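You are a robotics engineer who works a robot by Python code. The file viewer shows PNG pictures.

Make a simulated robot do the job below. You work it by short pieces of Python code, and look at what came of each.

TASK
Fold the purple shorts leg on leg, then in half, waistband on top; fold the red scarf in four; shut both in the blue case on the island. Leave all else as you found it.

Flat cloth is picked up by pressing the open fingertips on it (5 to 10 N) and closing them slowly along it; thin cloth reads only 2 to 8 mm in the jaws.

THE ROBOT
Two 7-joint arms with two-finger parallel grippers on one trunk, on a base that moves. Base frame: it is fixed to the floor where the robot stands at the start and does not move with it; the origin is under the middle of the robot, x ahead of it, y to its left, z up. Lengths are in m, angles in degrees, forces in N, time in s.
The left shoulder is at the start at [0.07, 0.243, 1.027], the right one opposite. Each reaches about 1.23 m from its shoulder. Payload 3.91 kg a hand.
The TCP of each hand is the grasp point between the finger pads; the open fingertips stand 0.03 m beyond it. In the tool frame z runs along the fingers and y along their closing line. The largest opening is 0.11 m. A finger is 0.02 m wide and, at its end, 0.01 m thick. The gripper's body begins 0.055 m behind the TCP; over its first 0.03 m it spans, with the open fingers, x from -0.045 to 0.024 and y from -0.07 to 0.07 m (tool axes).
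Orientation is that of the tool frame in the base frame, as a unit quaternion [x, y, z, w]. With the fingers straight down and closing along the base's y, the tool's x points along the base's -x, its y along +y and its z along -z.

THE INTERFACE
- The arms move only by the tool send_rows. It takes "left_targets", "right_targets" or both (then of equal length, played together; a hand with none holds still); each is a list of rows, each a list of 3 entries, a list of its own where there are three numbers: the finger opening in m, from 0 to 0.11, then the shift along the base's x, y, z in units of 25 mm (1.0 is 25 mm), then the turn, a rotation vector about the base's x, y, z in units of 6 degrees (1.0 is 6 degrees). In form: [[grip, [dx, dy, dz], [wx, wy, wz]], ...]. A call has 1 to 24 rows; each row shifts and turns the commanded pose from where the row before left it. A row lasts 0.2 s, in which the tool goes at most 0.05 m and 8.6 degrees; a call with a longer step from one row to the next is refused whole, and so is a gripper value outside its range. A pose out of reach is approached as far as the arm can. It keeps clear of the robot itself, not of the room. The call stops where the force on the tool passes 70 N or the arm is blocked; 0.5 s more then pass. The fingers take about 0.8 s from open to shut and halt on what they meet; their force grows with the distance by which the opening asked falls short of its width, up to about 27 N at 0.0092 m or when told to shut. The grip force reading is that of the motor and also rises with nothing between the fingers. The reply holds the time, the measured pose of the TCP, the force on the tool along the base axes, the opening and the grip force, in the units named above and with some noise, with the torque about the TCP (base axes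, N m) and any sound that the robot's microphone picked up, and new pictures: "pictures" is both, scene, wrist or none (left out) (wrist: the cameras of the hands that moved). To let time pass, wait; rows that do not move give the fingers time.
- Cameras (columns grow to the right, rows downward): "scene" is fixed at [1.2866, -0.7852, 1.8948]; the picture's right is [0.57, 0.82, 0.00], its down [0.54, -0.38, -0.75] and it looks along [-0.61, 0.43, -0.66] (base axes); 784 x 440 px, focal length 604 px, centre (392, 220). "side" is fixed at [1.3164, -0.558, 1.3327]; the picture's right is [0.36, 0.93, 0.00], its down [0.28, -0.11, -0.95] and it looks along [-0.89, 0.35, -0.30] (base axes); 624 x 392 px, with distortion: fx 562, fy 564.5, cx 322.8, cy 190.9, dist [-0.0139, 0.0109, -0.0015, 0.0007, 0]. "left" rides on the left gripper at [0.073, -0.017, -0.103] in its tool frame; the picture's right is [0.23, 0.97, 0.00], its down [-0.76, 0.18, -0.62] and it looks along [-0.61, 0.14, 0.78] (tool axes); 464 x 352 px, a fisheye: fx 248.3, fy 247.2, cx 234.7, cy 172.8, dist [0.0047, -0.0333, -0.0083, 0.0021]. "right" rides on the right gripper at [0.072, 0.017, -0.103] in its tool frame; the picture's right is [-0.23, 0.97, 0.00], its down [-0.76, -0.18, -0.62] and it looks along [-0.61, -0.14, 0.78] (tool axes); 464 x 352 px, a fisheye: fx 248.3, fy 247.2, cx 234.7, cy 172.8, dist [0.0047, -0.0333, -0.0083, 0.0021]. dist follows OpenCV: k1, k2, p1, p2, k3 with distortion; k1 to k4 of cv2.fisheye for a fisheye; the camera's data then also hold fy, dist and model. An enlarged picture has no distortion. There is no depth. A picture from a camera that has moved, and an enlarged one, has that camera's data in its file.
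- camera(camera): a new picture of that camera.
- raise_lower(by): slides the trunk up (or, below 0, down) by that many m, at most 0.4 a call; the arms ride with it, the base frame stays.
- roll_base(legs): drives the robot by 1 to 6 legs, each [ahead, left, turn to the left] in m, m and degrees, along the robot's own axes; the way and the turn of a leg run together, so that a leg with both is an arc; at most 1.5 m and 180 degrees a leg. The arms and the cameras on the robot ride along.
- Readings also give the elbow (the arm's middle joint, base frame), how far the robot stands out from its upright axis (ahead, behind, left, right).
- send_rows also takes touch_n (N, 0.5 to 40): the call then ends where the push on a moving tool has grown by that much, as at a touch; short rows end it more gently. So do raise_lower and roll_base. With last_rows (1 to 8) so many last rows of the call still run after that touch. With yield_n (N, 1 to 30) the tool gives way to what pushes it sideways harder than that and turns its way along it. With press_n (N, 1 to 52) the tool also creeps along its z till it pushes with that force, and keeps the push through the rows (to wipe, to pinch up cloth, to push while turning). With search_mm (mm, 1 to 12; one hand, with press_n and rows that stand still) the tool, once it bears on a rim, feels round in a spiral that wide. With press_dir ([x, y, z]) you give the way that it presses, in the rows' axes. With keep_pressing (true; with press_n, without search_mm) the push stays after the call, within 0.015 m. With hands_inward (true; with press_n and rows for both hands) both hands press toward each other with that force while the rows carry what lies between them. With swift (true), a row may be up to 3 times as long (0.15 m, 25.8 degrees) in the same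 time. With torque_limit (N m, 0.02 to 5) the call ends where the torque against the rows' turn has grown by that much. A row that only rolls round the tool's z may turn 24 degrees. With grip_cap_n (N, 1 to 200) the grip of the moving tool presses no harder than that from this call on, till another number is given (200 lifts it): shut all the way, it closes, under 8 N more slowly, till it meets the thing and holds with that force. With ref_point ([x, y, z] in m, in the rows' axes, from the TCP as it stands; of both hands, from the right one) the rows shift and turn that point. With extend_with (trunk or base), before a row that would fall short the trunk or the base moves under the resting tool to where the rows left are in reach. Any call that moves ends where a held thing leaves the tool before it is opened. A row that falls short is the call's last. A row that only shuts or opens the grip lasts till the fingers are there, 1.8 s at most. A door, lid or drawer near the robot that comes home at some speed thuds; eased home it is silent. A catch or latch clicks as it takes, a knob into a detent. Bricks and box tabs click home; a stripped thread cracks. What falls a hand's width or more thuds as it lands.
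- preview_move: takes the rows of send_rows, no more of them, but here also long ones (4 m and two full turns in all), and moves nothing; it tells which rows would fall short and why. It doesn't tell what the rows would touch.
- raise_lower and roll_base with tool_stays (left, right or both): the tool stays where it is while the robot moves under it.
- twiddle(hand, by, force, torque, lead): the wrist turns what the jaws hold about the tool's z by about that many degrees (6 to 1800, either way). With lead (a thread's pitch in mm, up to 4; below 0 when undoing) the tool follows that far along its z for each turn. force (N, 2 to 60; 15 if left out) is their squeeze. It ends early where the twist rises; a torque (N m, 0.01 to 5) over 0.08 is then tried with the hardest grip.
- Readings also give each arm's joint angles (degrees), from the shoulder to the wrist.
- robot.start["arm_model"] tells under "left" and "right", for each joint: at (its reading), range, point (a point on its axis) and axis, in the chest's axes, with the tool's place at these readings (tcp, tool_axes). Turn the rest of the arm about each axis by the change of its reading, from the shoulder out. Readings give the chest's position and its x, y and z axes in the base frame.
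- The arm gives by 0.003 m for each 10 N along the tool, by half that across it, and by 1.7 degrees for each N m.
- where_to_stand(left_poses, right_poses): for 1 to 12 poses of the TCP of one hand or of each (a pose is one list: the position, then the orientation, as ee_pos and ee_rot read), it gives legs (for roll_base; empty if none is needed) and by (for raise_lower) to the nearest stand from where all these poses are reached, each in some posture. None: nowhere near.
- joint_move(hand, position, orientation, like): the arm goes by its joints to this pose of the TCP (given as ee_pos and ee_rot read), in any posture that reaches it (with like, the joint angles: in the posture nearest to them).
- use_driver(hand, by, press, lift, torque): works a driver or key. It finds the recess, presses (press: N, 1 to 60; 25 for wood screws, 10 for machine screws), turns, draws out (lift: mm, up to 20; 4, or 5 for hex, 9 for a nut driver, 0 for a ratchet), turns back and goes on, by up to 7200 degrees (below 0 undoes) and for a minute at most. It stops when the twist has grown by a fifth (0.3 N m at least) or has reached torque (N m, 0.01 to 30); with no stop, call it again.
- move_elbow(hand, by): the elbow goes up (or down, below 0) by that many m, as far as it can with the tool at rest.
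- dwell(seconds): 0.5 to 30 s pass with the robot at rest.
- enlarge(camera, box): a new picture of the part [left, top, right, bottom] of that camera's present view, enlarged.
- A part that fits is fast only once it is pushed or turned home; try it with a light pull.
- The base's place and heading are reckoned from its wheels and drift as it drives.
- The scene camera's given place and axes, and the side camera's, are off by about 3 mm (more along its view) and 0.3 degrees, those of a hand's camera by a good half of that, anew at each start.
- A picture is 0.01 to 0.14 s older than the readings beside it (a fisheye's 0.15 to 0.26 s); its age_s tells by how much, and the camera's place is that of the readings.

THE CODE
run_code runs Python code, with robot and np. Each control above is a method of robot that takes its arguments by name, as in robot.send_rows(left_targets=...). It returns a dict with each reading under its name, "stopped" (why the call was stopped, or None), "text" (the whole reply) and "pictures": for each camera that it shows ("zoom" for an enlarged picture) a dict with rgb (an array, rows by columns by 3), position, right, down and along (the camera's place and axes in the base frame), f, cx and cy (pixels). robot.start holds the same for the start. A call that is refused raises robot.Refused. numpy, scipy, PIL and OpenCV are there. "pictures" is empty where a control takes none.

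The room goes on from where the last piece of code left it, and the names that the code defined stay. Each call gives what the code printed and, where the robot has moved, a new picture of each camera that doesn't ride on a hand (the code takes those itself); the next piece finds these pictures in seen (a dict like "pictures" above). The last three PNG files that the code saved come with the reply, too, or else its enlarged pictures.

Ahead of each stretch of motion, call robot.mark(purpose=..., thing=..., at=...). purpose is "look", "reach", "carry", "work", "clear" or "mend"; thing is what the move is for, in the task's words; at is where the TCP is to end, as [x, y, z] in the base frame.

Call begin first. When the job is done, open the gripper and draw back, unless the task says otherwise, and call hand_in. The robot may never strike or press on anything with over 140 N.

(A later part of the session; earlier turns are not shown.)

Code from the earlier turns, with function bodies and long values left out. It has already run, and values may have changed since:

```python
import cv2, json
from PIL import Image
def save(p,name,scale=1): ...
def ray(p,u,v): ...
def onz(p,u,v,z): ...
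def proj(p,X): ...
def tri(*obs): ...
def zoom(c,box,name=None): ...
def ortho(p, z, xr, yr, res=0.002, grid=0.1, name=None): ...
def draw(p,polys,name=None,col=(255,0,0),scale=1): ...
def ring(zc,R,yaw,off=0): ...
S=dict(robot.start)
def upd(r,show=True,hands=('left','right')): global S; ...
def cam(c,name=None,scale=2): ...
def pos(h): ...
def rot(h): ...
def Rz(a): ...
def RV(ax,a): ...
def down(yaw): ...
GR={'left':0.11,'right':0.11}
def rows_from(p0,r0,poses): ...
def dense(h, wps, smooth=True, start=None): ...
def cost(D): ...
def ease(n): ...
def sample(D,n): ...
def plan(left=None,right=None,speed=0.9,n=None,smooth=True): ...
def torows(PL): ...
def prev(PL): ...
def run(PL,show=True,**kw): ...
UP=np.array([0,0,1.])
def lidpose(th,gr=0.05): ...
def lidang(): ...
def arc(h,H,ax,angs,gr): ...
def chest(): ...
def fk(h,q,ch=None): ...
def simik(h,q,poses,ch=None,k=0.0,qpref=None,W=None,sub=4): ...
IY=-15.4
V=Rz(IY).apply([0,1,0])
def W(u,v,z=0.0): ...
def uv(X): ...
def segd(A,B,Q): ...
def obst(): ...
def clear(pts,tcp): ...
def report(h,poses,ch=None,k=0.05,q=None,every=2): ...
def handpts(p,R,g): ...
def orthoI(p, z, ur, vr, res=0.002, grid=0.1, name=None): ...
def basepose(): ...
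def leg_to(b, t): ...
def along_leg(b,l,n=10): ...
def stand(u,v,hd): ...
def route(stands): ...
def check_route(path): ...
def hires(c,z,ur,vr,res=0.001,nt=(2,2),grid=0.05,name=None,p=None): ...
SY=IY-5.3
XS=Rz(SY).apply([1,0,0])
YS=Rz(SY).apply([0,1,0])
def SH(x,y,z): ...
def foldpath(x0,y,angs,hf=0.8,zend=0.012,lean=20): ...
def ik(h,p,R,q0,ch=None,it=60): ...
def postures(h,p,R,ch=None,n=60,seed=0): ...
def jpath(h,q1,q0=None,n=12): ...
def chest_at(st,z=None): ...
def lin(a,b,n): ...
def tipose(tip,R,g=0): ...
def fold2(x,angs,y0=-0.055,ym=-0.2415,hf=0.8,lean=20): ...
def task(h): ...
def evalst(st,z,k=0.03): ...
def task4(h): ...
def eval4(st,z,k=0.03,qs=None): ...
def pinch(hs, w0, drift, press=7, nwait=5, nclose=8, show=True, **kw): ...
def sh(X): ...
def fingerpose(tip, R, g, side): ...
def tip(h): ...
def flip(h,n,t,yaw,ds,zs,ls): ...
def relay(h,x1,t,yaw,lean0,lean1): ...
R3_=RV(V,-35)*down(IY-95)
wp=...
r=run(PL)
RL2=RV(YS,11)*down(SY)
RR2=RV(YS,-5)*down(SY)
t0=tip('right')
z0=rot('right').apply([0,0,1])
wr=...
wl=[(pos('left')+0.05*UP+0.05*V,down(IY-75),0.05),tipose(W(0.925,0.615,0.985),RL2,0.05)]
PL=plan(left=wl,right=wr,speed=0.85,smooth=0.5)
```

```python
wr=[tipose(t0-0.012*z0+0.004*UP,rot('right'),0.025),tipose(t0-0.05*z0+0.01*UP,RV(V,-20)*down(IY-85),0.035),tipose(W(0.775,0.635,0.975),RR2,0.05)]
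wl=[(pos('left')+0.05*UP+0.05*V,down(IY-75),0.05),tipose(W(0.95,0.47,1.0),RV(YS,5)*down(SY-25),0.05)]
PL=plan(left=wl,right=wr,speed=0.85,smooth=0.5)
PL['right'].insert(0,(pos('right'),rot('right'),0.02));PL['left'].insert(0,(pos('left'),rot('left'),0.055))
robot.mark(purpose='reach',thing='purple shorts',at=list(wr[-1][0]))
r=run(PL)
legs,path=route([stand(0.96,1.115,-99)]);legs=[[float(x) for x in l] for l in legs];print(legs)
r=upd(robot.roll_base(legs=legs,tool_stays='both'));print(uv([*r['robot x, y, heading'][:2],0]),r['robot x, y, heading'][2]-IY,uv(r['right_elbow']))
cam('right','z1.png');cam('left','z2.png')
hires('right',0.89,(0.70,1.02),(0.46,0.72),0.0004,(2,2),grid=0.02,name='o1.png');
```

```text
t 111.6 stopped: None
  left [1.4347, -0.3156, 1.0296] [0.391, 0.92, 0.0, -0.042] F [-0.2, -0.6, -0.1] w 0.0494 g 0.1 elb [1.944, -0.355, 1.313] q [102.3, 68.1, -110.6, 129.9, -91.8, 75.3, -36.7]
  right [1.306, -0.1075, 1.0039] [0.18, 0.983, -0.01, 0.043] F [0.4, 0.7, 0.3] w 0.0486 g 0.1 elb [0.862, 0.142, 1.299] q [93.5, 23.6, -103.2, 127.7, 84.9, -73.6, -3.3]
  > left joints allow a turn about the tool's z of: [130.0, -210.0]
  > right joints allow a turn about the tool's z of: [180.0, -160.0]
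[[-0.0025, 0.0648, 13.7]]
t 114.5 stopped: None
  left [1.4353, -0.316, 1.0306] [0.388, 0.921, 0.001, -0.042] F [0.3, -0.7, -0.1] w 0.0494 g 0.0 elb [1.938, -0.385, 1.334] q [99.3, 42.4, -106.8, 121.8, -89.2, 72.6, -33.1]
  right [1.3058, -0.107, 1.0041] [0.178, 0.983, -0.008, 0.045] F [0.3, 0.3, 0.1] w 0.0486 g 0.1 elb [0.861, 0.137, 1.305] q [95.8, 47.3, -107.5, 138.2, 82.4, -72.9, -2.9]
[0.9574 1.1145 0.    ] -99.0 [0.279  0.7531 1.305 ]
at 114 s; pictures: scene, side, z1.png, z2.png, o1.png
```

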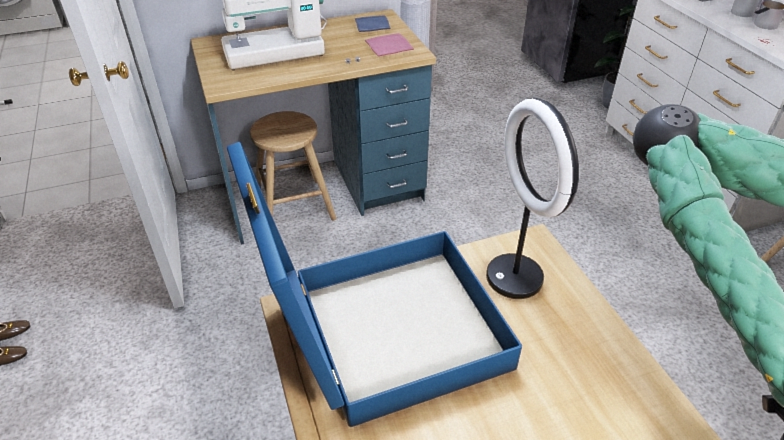

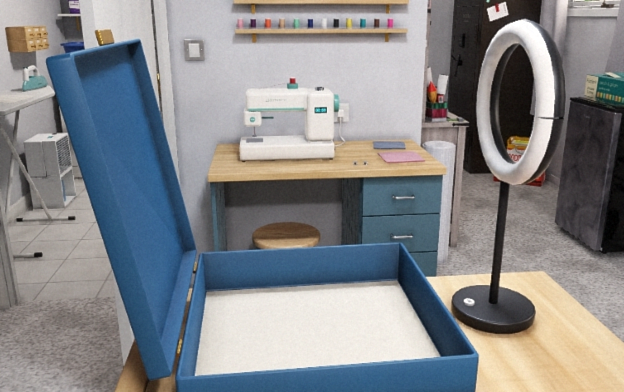

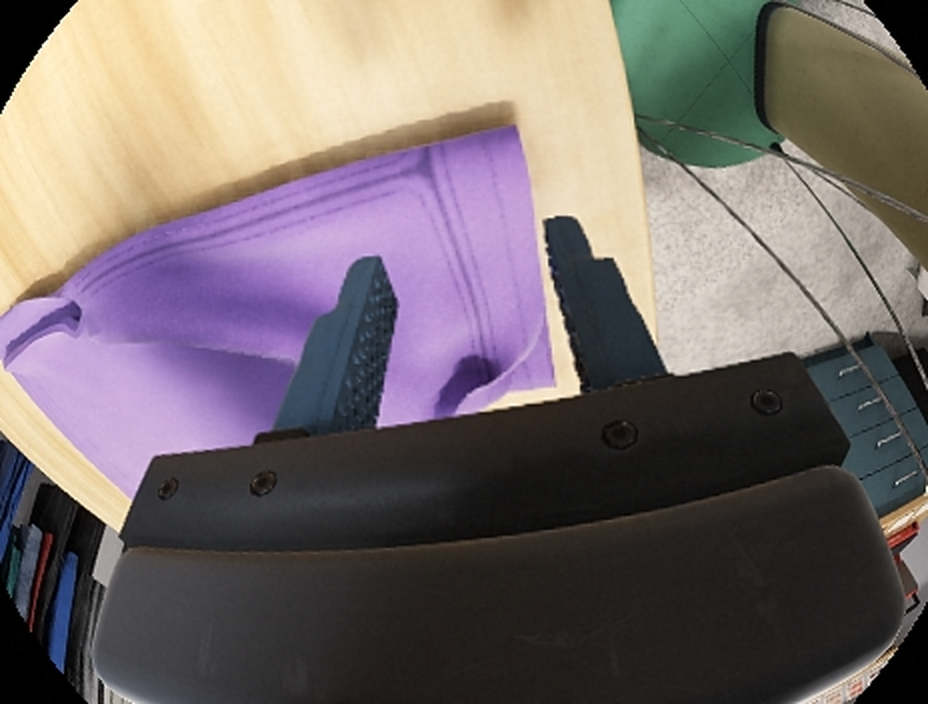

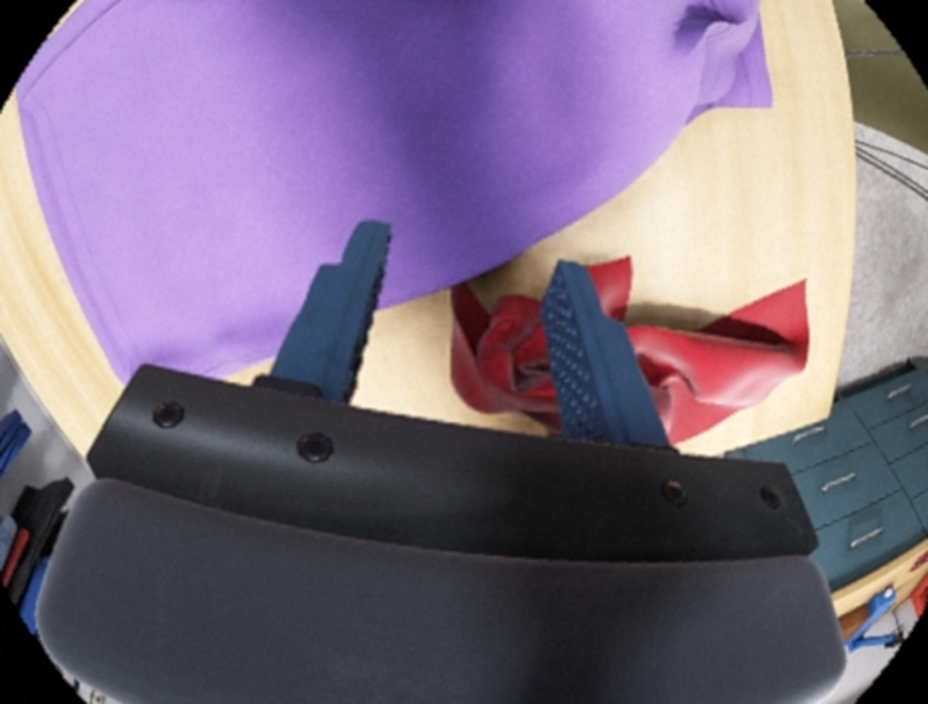

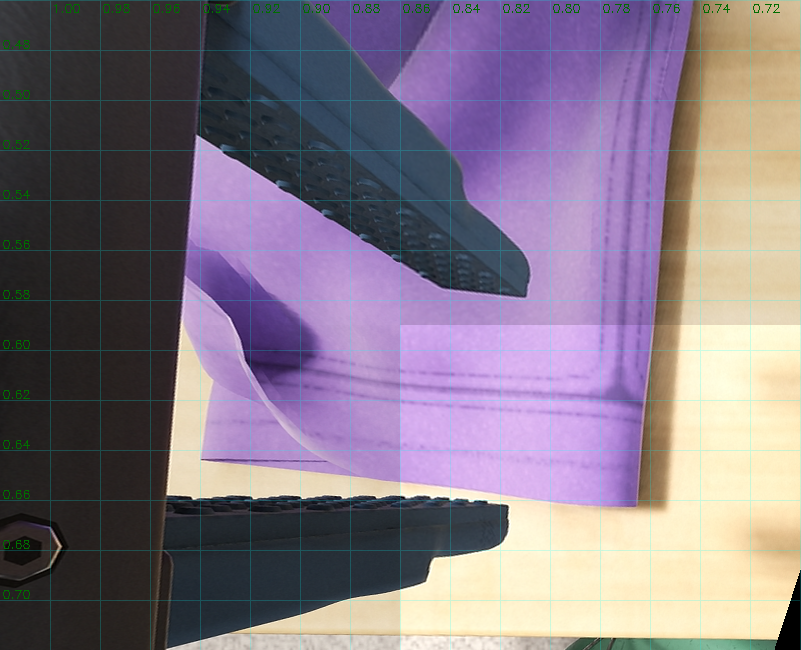

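```python
ZA_=zoom('left',[315,0,400,75],'z1.png');ZB_=zoom('right',[200,150,300,220],'z2.png')
hires('left',0.89,(0.70,1.08),(0.1,0.70),0.0007,(1,3),grid=0.02,name='o1.png');
```

```text
at 114 s; pictures: z1.png, z2.png, o1.png
```

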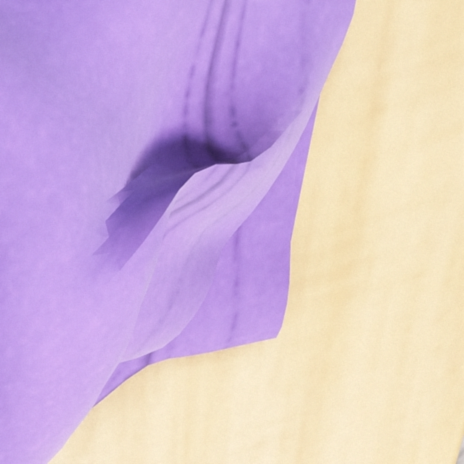

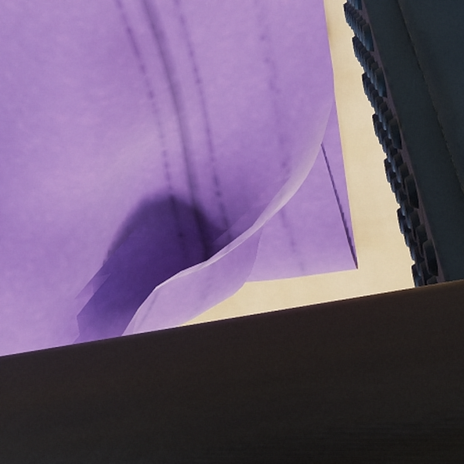

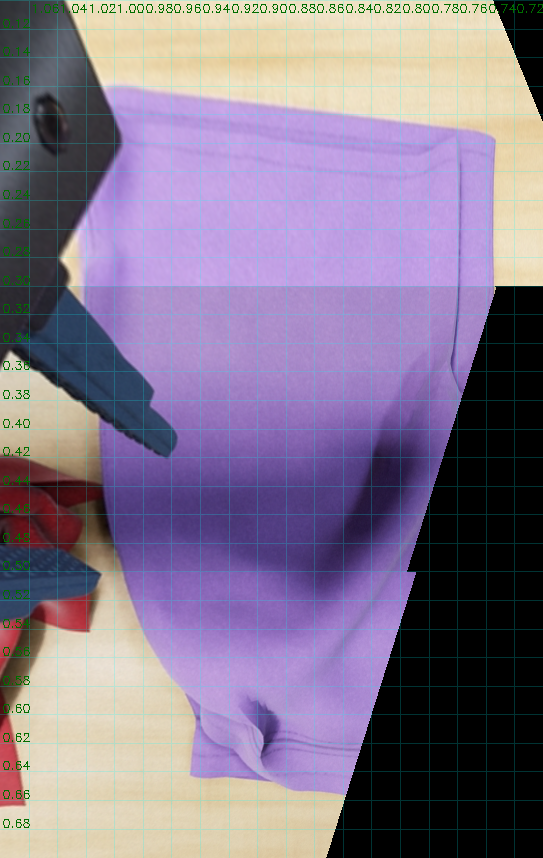

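```python
for nm,a,b in[('lower corner',(280,337),(357,268)),('crest',(215,165),(205,262)),('crest2',(195,174),(157,288)),('edge',(215,265),(258,240)),('corner',(205,300),(248,280)),('corner2',(165,345),(200,315))]:
    X,e=tri((ZA_,*a),(ZB_,*b));print(nm,uv(X),e)
```

```text
lower corner [0.9477 0.6446 0.8851] [0.0021, 0.0021]
crest [0.8962 0.6092 0.9135] [0.0009, 0.0009]
crest2 [0.8953 0.5985 0.921 ] [0.0012, 0.0012]
edge [0.9205 0.6208 0.8899] [0.0015, 0.0015]
corner [0.9283 0.6152 0.8965] [0.0013, 0.0013]
corner2 [0.9354 0.6002 0.9006] [0.0029, 0.0029]
at 114 s; pictures: none, as the robot has not moved
```

```python
def Rt2(lean,tilt): return RV(XS,-tilt)*RV(YS,lean)*down(SY)
iL=W(0.919,0.590);iR=W(0.786,0.613);gL,gR=0.058,0.053
pl=fingerpose(iL+0.935*UP,Rt2(11,5),gL,-1);pr=fingerpose(iR+0.93*UP,Rt2(-5,5.5),gR,-1)
PL=plan(left=[pl],right=[pr],speed=0.7)
def fold2p(h,t0,t1,angs,lean,l0,l1,hf=0.8):
    out=[];a0=np.array([t0[0],t0[1],0]);a1=np.array([t1[0],t1[1],0]);rad=np.linalg.norm(a1-a0)/2
    for a in angs:
        t=np.radians(a);s=a/180
        out.append(tipose(a0+(a1-a0)*(1-np.cos(t))/2+UP*(t0[2]+(t1[2]-t0[2])*s+hf*rad*np.sin(t)),Rt2(lean,l0+(-l1-l0)*np.clip((s-0.1)/0.8,0,1))))
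    return out
an=np.arange(0,181,15)
f2l=fold2p('left',W(0.919,0.598,0.888),W(0.88,0.21,0.905),an,11,11,38);f2r=fold2p('right',W(0.786,0.62,0.888),W(0.745,0.225,0.905),an,-5,11,38)
prev({'left':PL['left']+f2l,'right':PL['right']+f2r});report('right',PL['right']+f2r,k=0,every=3);report('left',PL['left']+f2l,k=0,every=3);
```

```text
n 20 every row is in reach
0 [  95.   47. -108.  138.   82.  -72.   -4.] elb [0.28 0.75 1.3 ] err 0.0 0.0 {'ring': np.float64(0.125), 'lid': np.float64(0.607)}
3 [  93.   46. -110.  138.   75.  -72.   -0.] elb [0.29 0.74 1.29] err 0.0 0.0 {'ring': np.float64(0.116), 'lid': np.float64(0.607)}
6 [  91.   45. -111.  139.   70.  -71.    3.] elb [0.29 0.73 1.27] err 0.0 0.0 {'ring': np.float64(0.109), 'lid': np.float64(0.605)}
9 [  95.   45. -108.  135.   75.  -72.   -2.] elb [0.29 0.73 1.3 ] err 0.0 0.0 {'ring': np.float64(0.115), 'lid': np.float64(0.595)}
12 [  99.   40. -102.  113.  104.  -80.  -23.] elb [0.33 0.7  1.34] err 0.0 0.0 {'ring': np.float64(0.11), 'lid': np.float64(0.491)}
15 [  95.   28. -101.   81.  117.  -93.  -41.] elb [0.42 0.62 1.31] err 0.0 0.0 {'ring': np.float64(0.119), 'lid': np.float64(0.35)}
18 [  86.   12. -103.   45.  120. -108.  -58.] elb [0.55 0.56 1.23] err 0.0 0.0 {'ring': np.float64(0.227), 'lid': np.float64(0.282)}
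19 [  83.    9. -104.   40.  119. -107.  -62.] elb [0.57 0.56 1.2 ] err 0.0 0.0 {'ring': np.float64(0.248), 'lid': np.float64(0.28)}
0 [  99.   42. -107.  122.  -90.   72.  -30.] elb [1.45 0.53 1.33] err 0.0 0.0 {'ring': np.float64(0.647), 'lid': np.float64(0.658)}
3 [  95.   41. -108.  131. -101.   68.   -6.] elb [1.45 0.52 1.3 ] err 0.0 0.0 {'ring': np.float64(0.642), 'lid': np.float64(0.695)}
6 [  91.   40. -109.  137. -112.   68.   15.] elb [1.44 0.52 1.27] err 0.0 0.0 {'ring': np.float64(0.644), 'lid': np.float64(0.729)}
9 [  94.   40. -107.  134. -107.   68.   10.] elb [1.44 0.52 1.3 ] err 0.0 0.0 {'ring': np.float64(0.629), 'lid': np.float64(0.7)}
12 [  97.   39. -101.  114.  -76.   74.  -14.] elb [1.43 0.51 1.32] err 0.0 0.0 {'ring': np.float64(0.613), 'lid': np.float64(0.612)}
15 [ 93.  29. -98.  83. -61.  87. -33.] elb [1.35 0.48 1.29] err 0.0 0.0 {'ring': np.float64(0.648), 'lid': np.float64(0.515)}
18 [ 84.  16. -99.  50. -55. 101. -48.] elb [1.22 0.46 1.22] err 0.0 0.0 {'ring': np.float64(0.705), 'lid': np.float64(0.47)}
19 [  82.   14. -100.   46.  -56.  100.  -51.] elb [1.2  0.46 1.19] err 0.0 0.0 {'ring': np.float64(0.717), 'lid': np.float64(0.468)}
at 114 s; pictures: scene, side
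```

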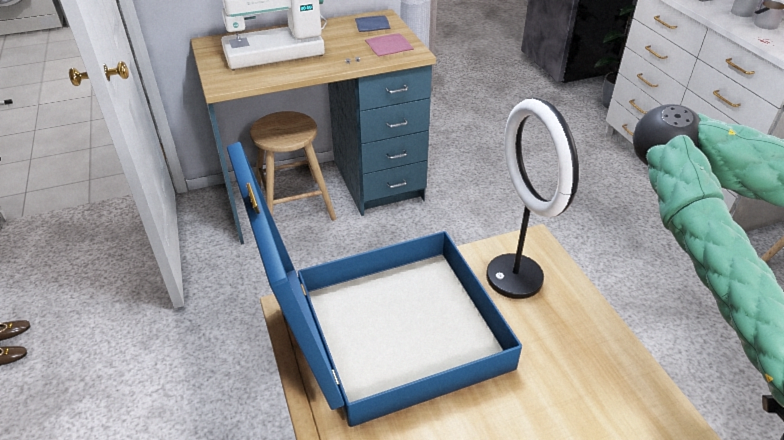

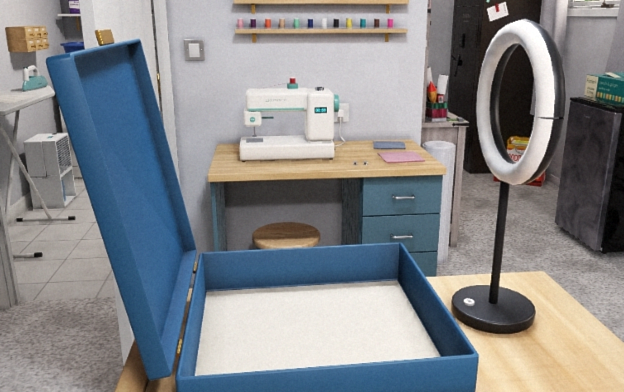

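```python
robot.mark(purpose='reach',thing='purple shorts',at=list(pl[0]))
r=run(PL)
def fingerfoot(h,z,ur,vr,res,name):
    im,_=hires(h,z,ur,vr,res,(1,1),grid=0.02,name=name)
    im=np.array(Image.open(name));R=rot(h);g_=S[h+'_width']
    for s_ in(1,-1):
        c=[uv(pos(h)+R.apply([x,s_*y,0.03])) for x,y in[(-0.01,g_/2),(0.01,g_/2),(0.01,g_/2+0.01),(-0.01,g_/2+0.01)]]
        cv2.polylines(im,[np.array([[(ur[1]-q[0])/res,(q[1]-vr[0])/res] for q in c]).round().astype(np.int32)],True,(255,255,0),1)
    Image.fromarray(im).save(name)
fingerfoot('left',0.886,(0.84,1.0),(0.54,0.70),0.0003,'o1.png');fingerfoot('right',0.886,(0.72,0.88),(0.55,0.71),0.0003,'o2.png')
```

```text
t 117.0 stopped: None
  left [1.4527, -0.1639, 0.9616] [0.184, 0.977, -0.024, -0.103] F [0.5, -0.8, 0.2] w 0.0564 g 0.1 elb [1.92, -0.392, 1.271] q [90.9, 40.6, -109.2, 138.4, -112.0, 67.6, 14.8]
  right [1.3207, -0.1045, 0.9572] [0.175, 0.982, -0.056, 0.037] F [0.2, 0.5, 0.3] w 0.0516 g 0.2 elb [0.868, 0.117, 1.273] q [91.3, 45.1, -110.2, 139.4, 69.1, -71.9, 3.3]
  > left joints allow a turn about the tool's z of: [200.0, -170.0]
  > right joints allow a turn about the tool's z of: [180.0, -190.0]
at 117 s; pictures: scene, side, o1.png, o2.png
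```

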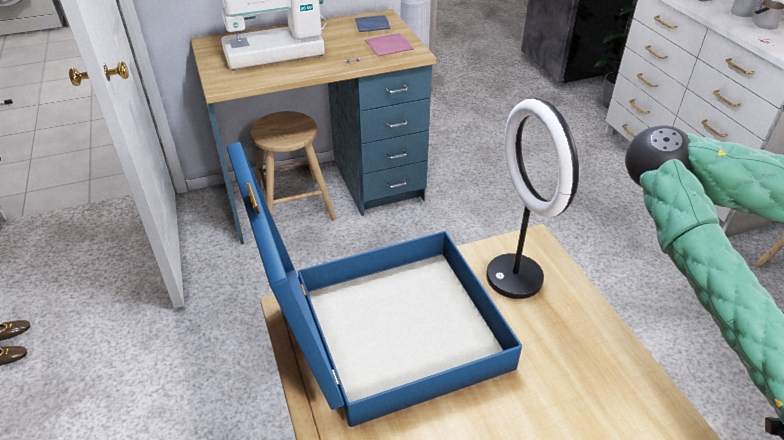

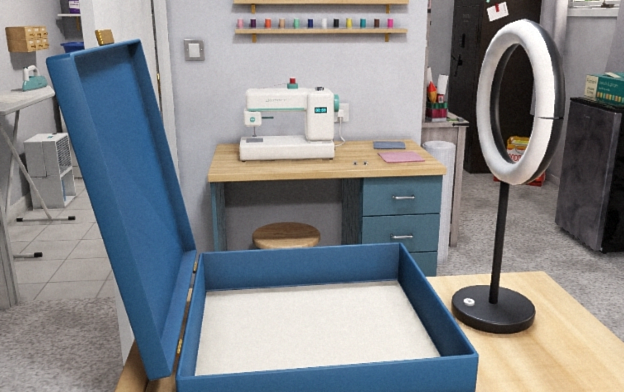

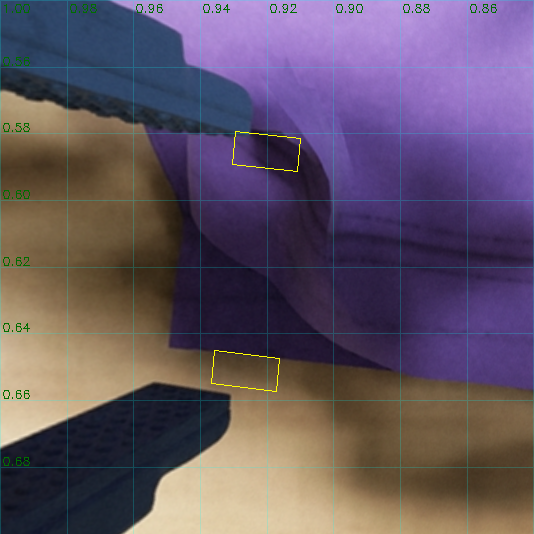

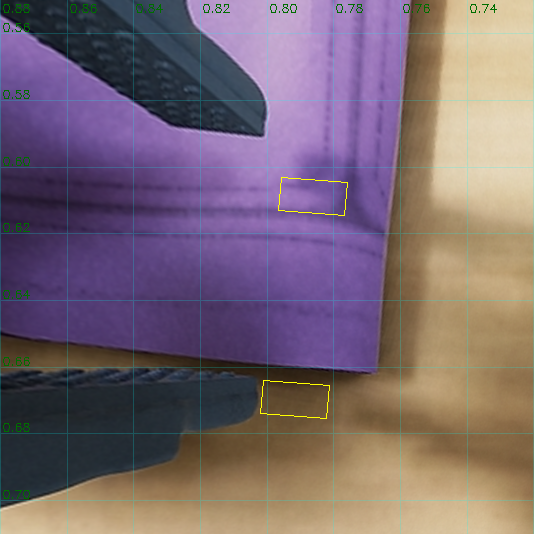

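```python
iL=W(0.922,0.595);iR=W(0.783,0.613)
wl=[fingerpose(iL-0.008*V+0.912*UP,Rt2(11,5),gL,-1),fingerpose(iL+0.897*UP,Rt2(11,5),gL,-1)]
wr=[fingerpose(iR+0.897*UP,Rt2(-5,5.5),gR,-1)]
robot.mark(purpose='reach',thing='purple shorts',at=list(wl[-1][0]))
r=run(plan(left=wl,right=wr,speed=0.35,smooth=0.15),show=False)
def shovel(cfg,press=8,nwait=5,nclose=9,gend=0.014):
    # cfg: hand -> (Rfun(tilt), g0, tilt0, thickness, side of the fixed finger)
    T={}
    for h,(Rf,g0,t0_,th,side,tmax) in cfg.items():
        b=pos(h)+rot(h).apply([0,side*g0/2,0.03]);ps=[fingerpose(b,Rf(t0_),g0,side)]*nwait
        for g_ in np.linspace(g0,0,nclose+1)[1:]:
            ge=max(g_,gend);tl=min(max(np.degrees(np.arcsin(min(th/(ge+0.01),1))),t0_),tmax)
            p,R,_=fingerpose(b,Rf(tl),ge,side);ps.append((p,R,g_))
        ps+=[ps[-1]]*3
        T[h+'_targets']=rows_from(ps[0][0],ps[0][1],ps);GR[h]=0.0
    return upd(robot.send_rows(**T,press_n=press),True,tuple(cfg))
robot.mark(purpose='work',thing='purple shorts',at=list(wl[-1][0]-0.02*V-0.01*UP))
r=shovel({'left':(lambda t:Rt2(11,t),gL,5,0.0058,-1,11),'right':(lambda t:Rt2(-5,t),gR,5.5,0.006,-1,11)})
print(uv(tip('left')),uv(tip('right')))
zoom('left',[150,60,330,220],'z1.png');zoom('right',[140,60,320,220],'z2.png');
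```

```text
t 122.1 stopped: None
  left [1.4452, -0.1759, 0.9144] [0.188, 0.973, -0.081, -0.11] F [0.1, -1.0, 8.7] w 0.0072 g 22.3 elb [1.91, -0.393, 1.235] q [86.2, 39.3, -111.7, 136.6, -125.1, 68.7, 17.5]
  right [1.3137, -0.1202, 0.9159] [0.174, 0.979, -0.103, 0.025] F [2.4, 1.8, 8.2] w 0.0086 g 19.2 elb [0.872, 0.113, 1.246] q [87.7, 44.4, -112.7, 137.5, 58.1, -70.9, 5.3]
  > left joints allow a turn about the tool's z of: [220.0, -200.0]
  > right joints allow a turn about the tool's z of: [180.0, -200.0]
[0.9192 0.6013 0.8855] [0.7858 0.6194 0.8866]
at 122 s; pictures: scene, side, z1.png, z2.png
```

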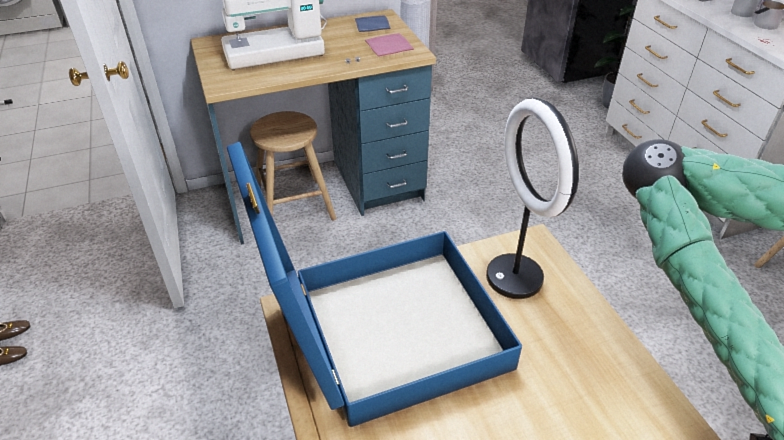

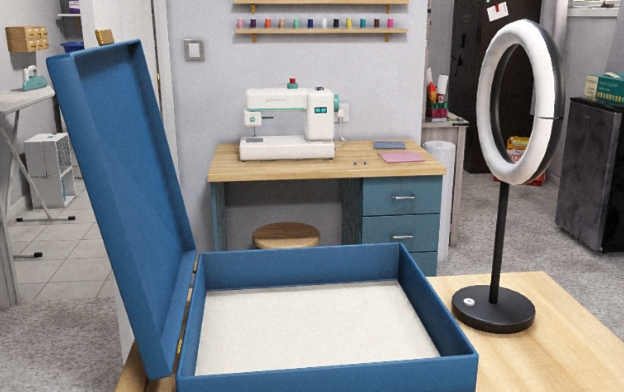

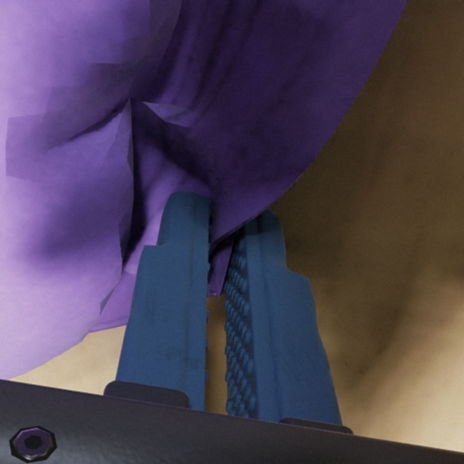

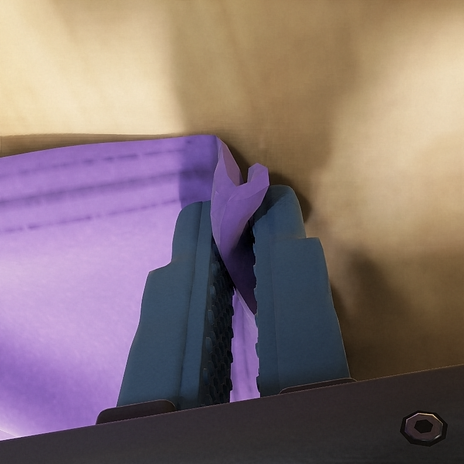

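```python
tL0=tip('left');tR0=tip('right')
tL1=W(0.882,0.212,0.905);tR1=W(0.748,0.228,0.905)
an=[5,13,22,31,38]
PL={'left':fold2p('left',tL0,tL1,an,11,11,38),'right':fold2p('right',tR0,tR1,an,-5,11,38)}
robot.mark(purpose='work',thing='purple shorts',at=list(tL1))
r=run(PL)
cam('left','z1.png');cam('right','z2.png');
```

```text
t 123.6 stopped: None
  left [1.4299, -0.2186, 1.0133] [0.181, 0.978, -0.018, -0.103] F [-0.9, -0.1, -1.4] w 0.0065 g 20.8 elb [1.93, -0.389, 1.304] q [95.3, 41.7, -105.0, 133.0, -101.0, 68.1, 6.5]
  right [1.2971, -0.1629, 1.0145] [0.179, 0.982, -0.043, 0.037] F [1.3, 0.2, -0.1] w 0.0064 g 13.4 elb [0.87, 0.117, 1.311] q [96.6, 44.9, -106.1, 133.2, 81.4, -73.1, -4.8]
  > left joints allow a turn about the tool's z of: [180.0, -170.0]
  > right joints allow a turn about the tool's z of: [180.0, -160.0]
at 124 s; pictures: scene, side, z1.png, z2.png
```

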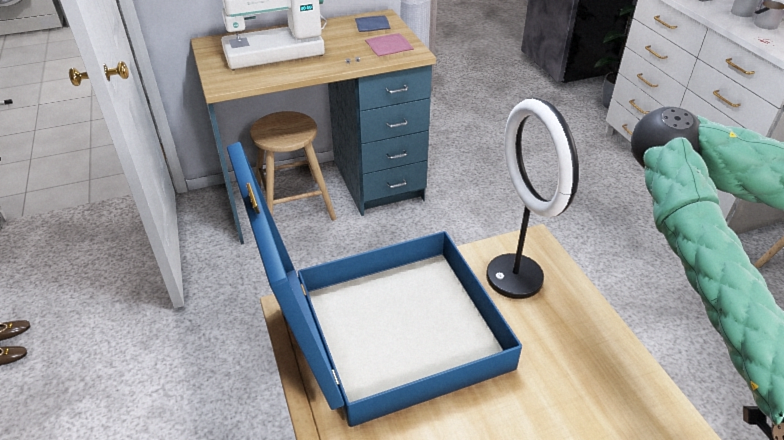

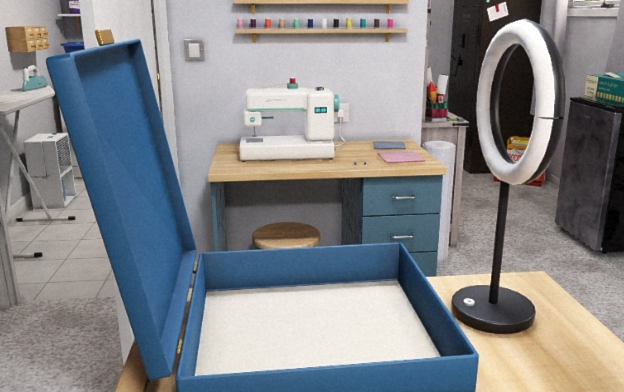

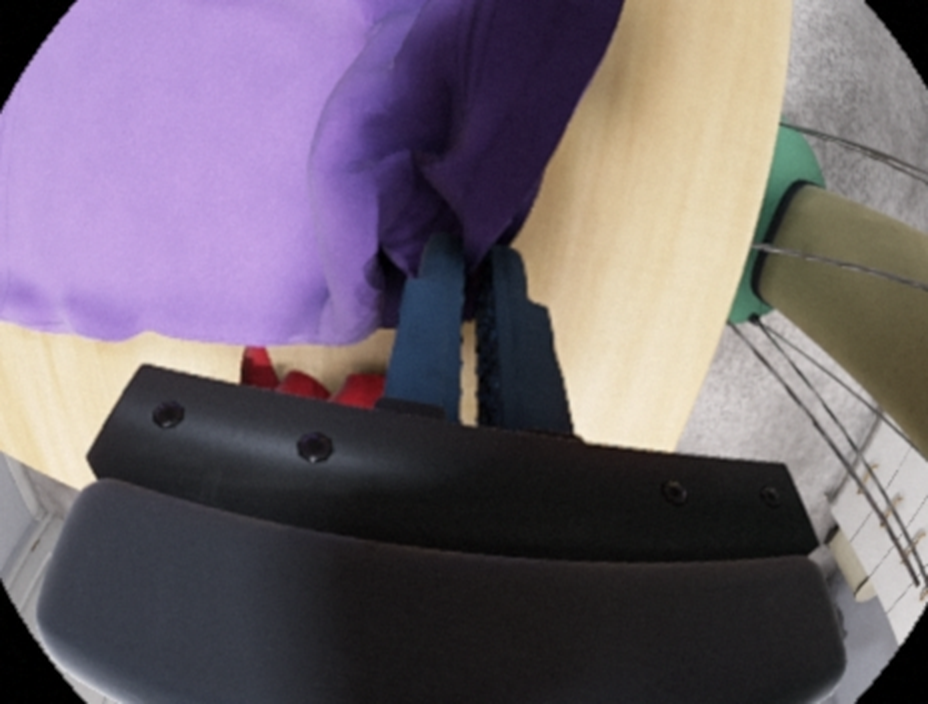

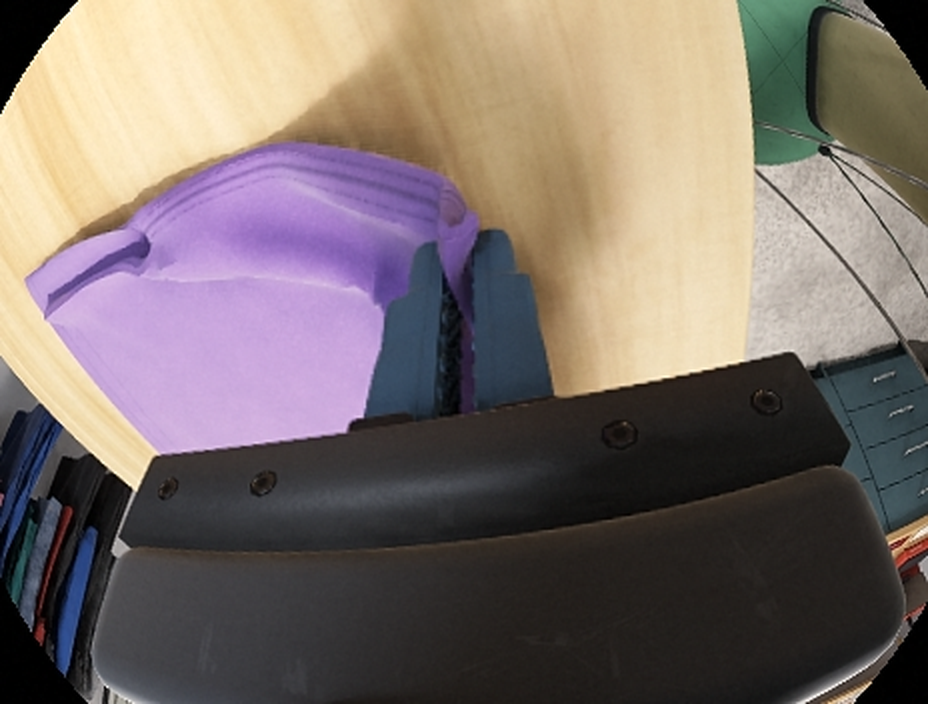

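```python
an=38+ease(13)*(163-38)
PL={'left':fold2p('left',tL0,tL1,an,11,11,38),'right':fold2p('right',tR0,tR1,an,-5,11,38)}
r=run(PL);print(uv(r['right_elbow']),uv(tip('left')),uv(tip('right')))
cam('left','z1.png');cam('right','z2.png');
```

```text
t 126.8 stopped: None
  left [1.3008, -0.5556, 0.9717] [0.137, 0.932, 0.335, -0.029] F [0.0, 0.2, 1.4] w 0.0059 g 18.0 elb [1.713, -0.394, 1.223] q [84.7, 18.6, -97.6, 55.3, -56.2, 100.3, -45.4]
  right [1.1681, -0.5026, 0.9739] [0.185, 0.926, 0.314, 0.096] F [0.7, 0.5, -0.2] w 0.0063 g 12.8 elb [1.055, -0.106, 1.236] q [86.5, 14.0, -101.7, 50.5, 119.7, -107.2, -54.6]
  > left joints allow a turn about the tool's z of: [130.0, -230.0]
  > right joints allow a turn about the tool's z of: [240.0, -110.0]
[0.5306 0.5704 1.236 ] [0.883  0.2208 0.9485] [0.7491 0.2362 0.9504]
at 127 s; pictures: scene, side, z1.png, z2.png
```

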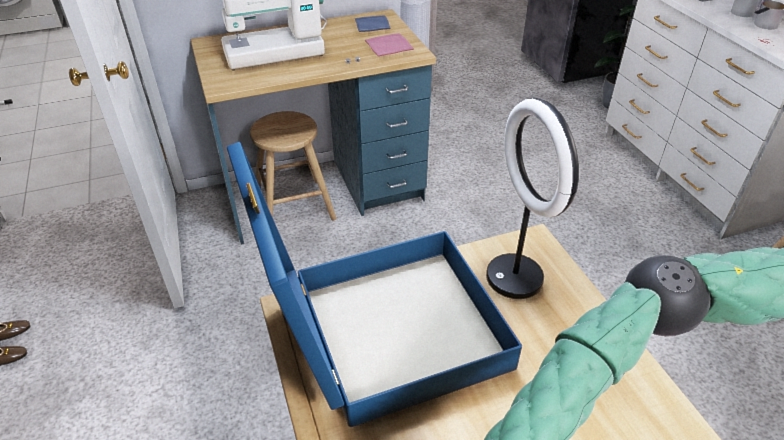

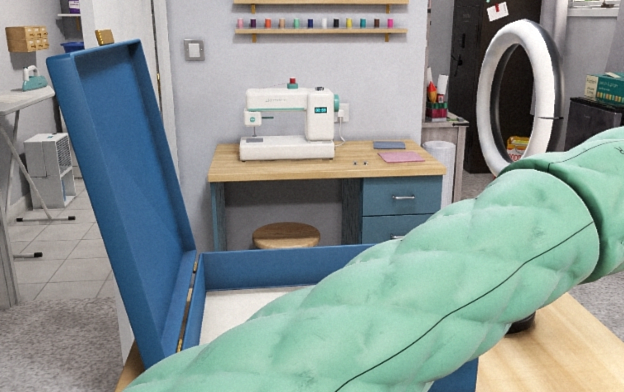

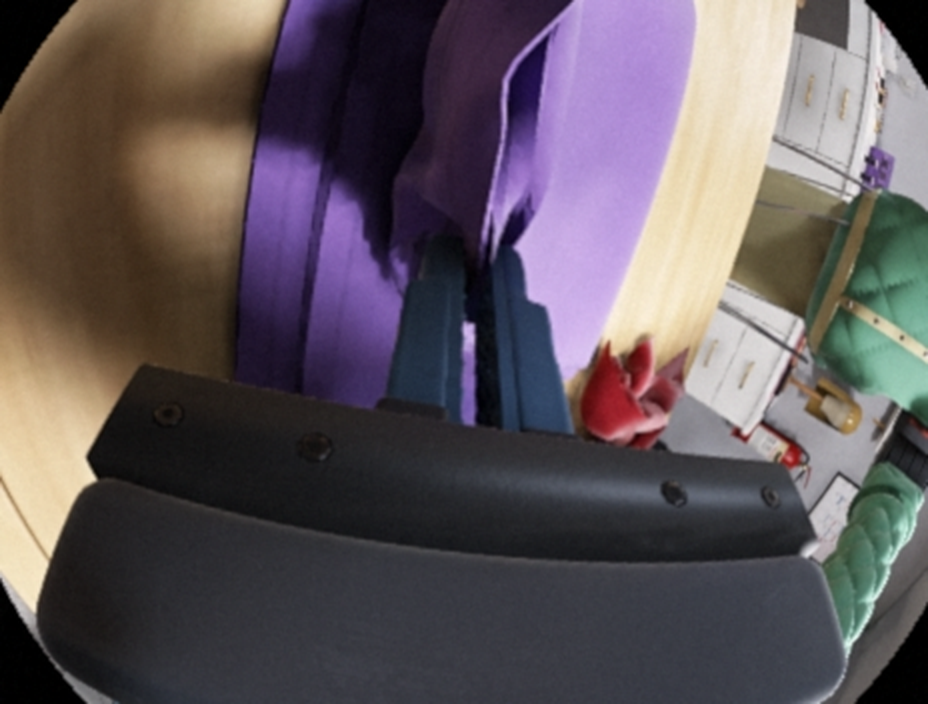

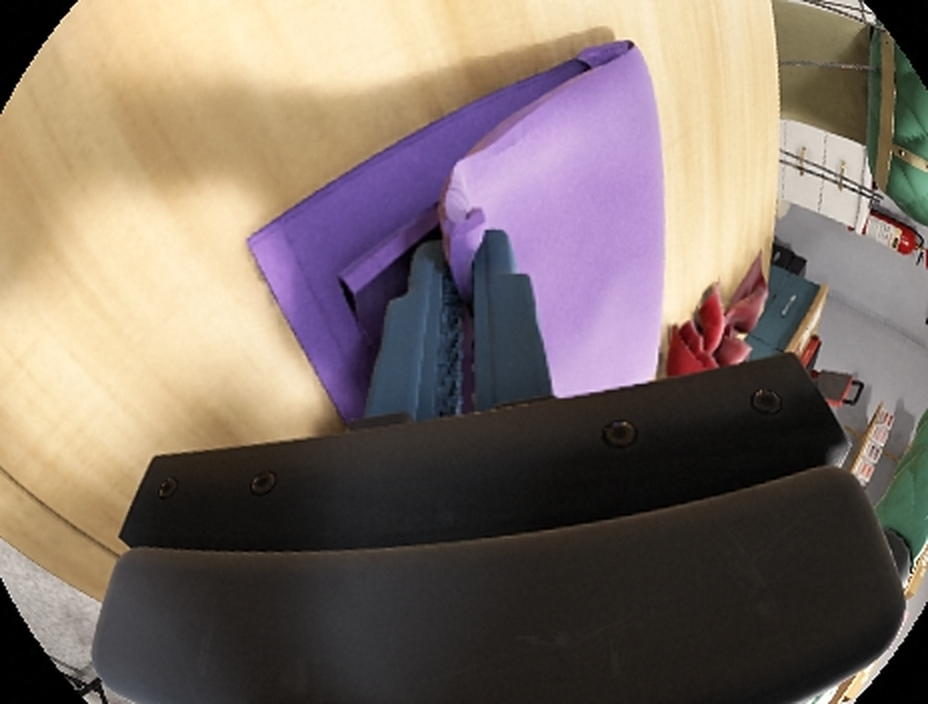

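```python
tL1=W(0.882,0.217,0.906);tR1=W(0.749,0.231,0.908)
PL=plan(left=[tipose(tL1,Rt2(11,-38))],right=[tipose(tR1,Rt2(-5,-38))],n=4)
for h,t1,ln in(('left',tL1,11),('right',tR1,-5)):
    PL[h]+=[tipose(t1+0.002*UP,Rt2(ln,-37),0.018),tipose(t1-0.006*YS+0.005*UP,Rt2(ln,-33),0.03),tipose(t1-0.018*YS+0.005*UP,Rt2(ln,-27),0.032),tipose(t1-0.034*YS+0.005*UP,Rt2(ln,-20),0.032),tipose(t1-0.05*YS+0.008*UP,Rt2(ln,-13),0.032),tipose(t1-0.06*YS+0.022*UP,Rt2(ln,-7),0.034),tipose(t1-0.06*YS+0.045*UP,Rt2(ln,-2),0.04),tipose(t1-0.055*YS+0.06*UP,Rt2(ln,0),0.045)]
prev(PL)
robot.mark(purpose='work',thing='purple shorts',at=list(PL['left'][-1][0]))
r=run(PL)
cam('left','z1.png');cam('right','z2.png');
```

```text
n 12 every row is in reach
t 130.5 stopped: None
  left [1.2856, -0.5931, 0.9968] [0.181, 0.979, 0.019, -0.094] F [0.2, -0.6, 0.1] w 0.0453 g 0.2 elb [1.781, -0.404, 1.283] q [91.6, 25.8, -102.0, 73.6, -78.4, 70.8, -41.0]
  right [1.1528, -0.5397, 0.9981] [0.175, 0.983, -0.007, 0.045] F [0.3, 0.4, 0.2] w 0.0453 g 0.1 elb [0.989, -0.053, 1.295] q [93.0, 22.9, -104.3, 71.0, 100.5, -74.6, -48.1]
  > left joints allow a turn about the tool's z of: [130.0, -220.0]
  > right joints allow a turn about the tool's z of: [230.0, -120.0]
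at 130 s; pictures: scene, side, z1.png, z2.png
```

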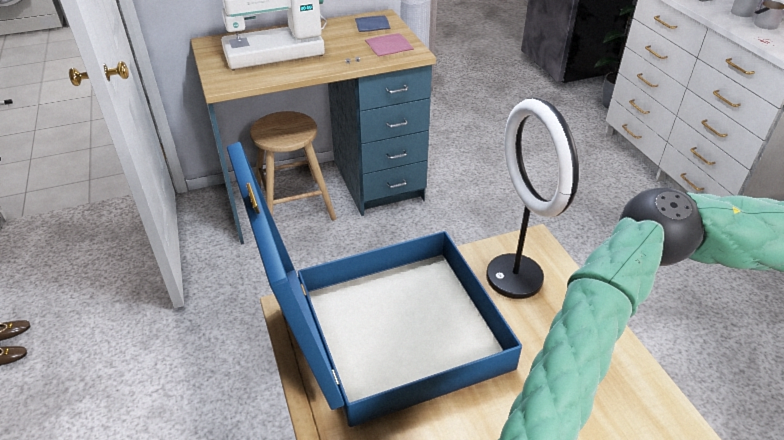

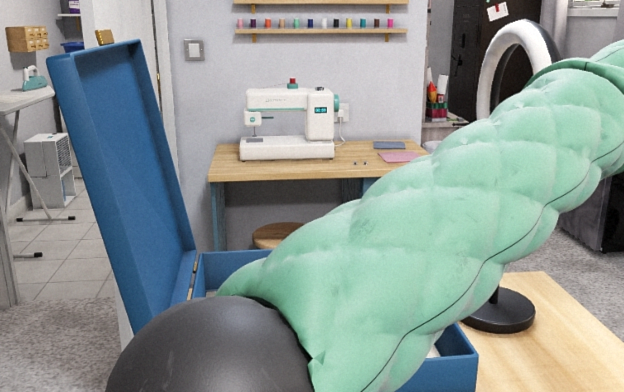

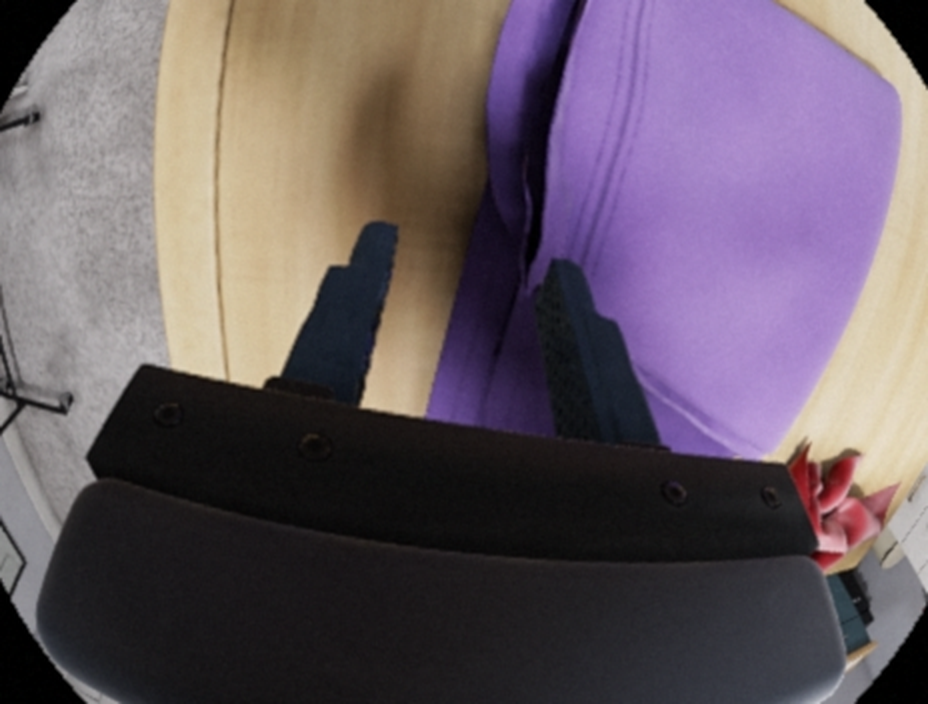

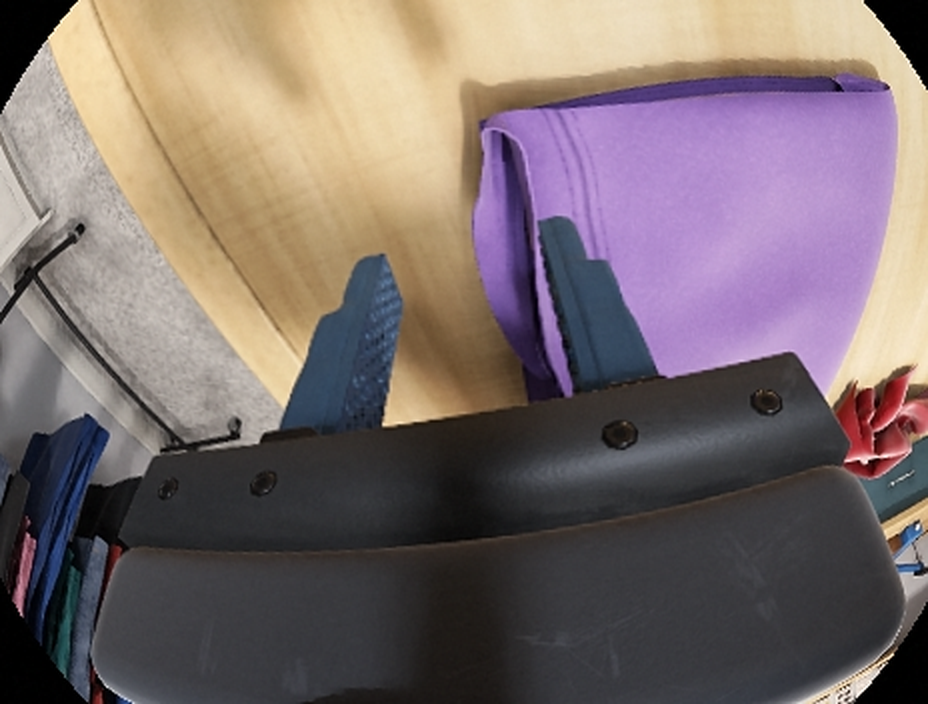

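```python
pl=tipose(W(0.965,0.40,1.03),Rt2(0,0),0.08);pr=tipose(W(0.765,0.42,1.03),Rt2(0,0),0.08)
robot.mark(purpose='reach',thing='purple shorts',at=list(pl[0]))
r=run(plan(left=[pl],right=[pr],speed=0.8))
hires('right',0.895,(0.66,1.08),(0.12,0.50),0.0005,(2,2),grid=0.02,name='o1.png')
hires('left',0.895,(0.66,1.08),(0.12,0.50),0.0005,(2,2),grid=0.02,name='o2.png');cam('right','z1.png');
```

```text
t 133.6 stopped: None
  left [1.4284, -0.3868, 1.0584] [0.181, 0.984, 0.001, 0.001] F [-0.1, 0.0, 0.0] w 0.0782 g 0.1 elb [1.922, -0.385, 1.363] q [103.0, 40.4, -108.1, 113.5, -85.1, 77.3, -15.2]
  right [1.2412, -0.3143, 1.0589] [0.181, 0.984, 0.0, -0.004] F [0.5, 0.2, 0.5] w 0.0808 g 0.0 elb [0.911, 0.052, 1.364] q [102.4, 36.4, -107.4, 110.9, 95.1, -77.4, -21.2]
  > left joints allow a turn about the tool's z of: [150.0, -190.0]
  > right joints allow a turn about the tool's z of: [190.0, -150.0]
at 134 s; pictures: scene, side, o1.png, o2.png, z1.png
```

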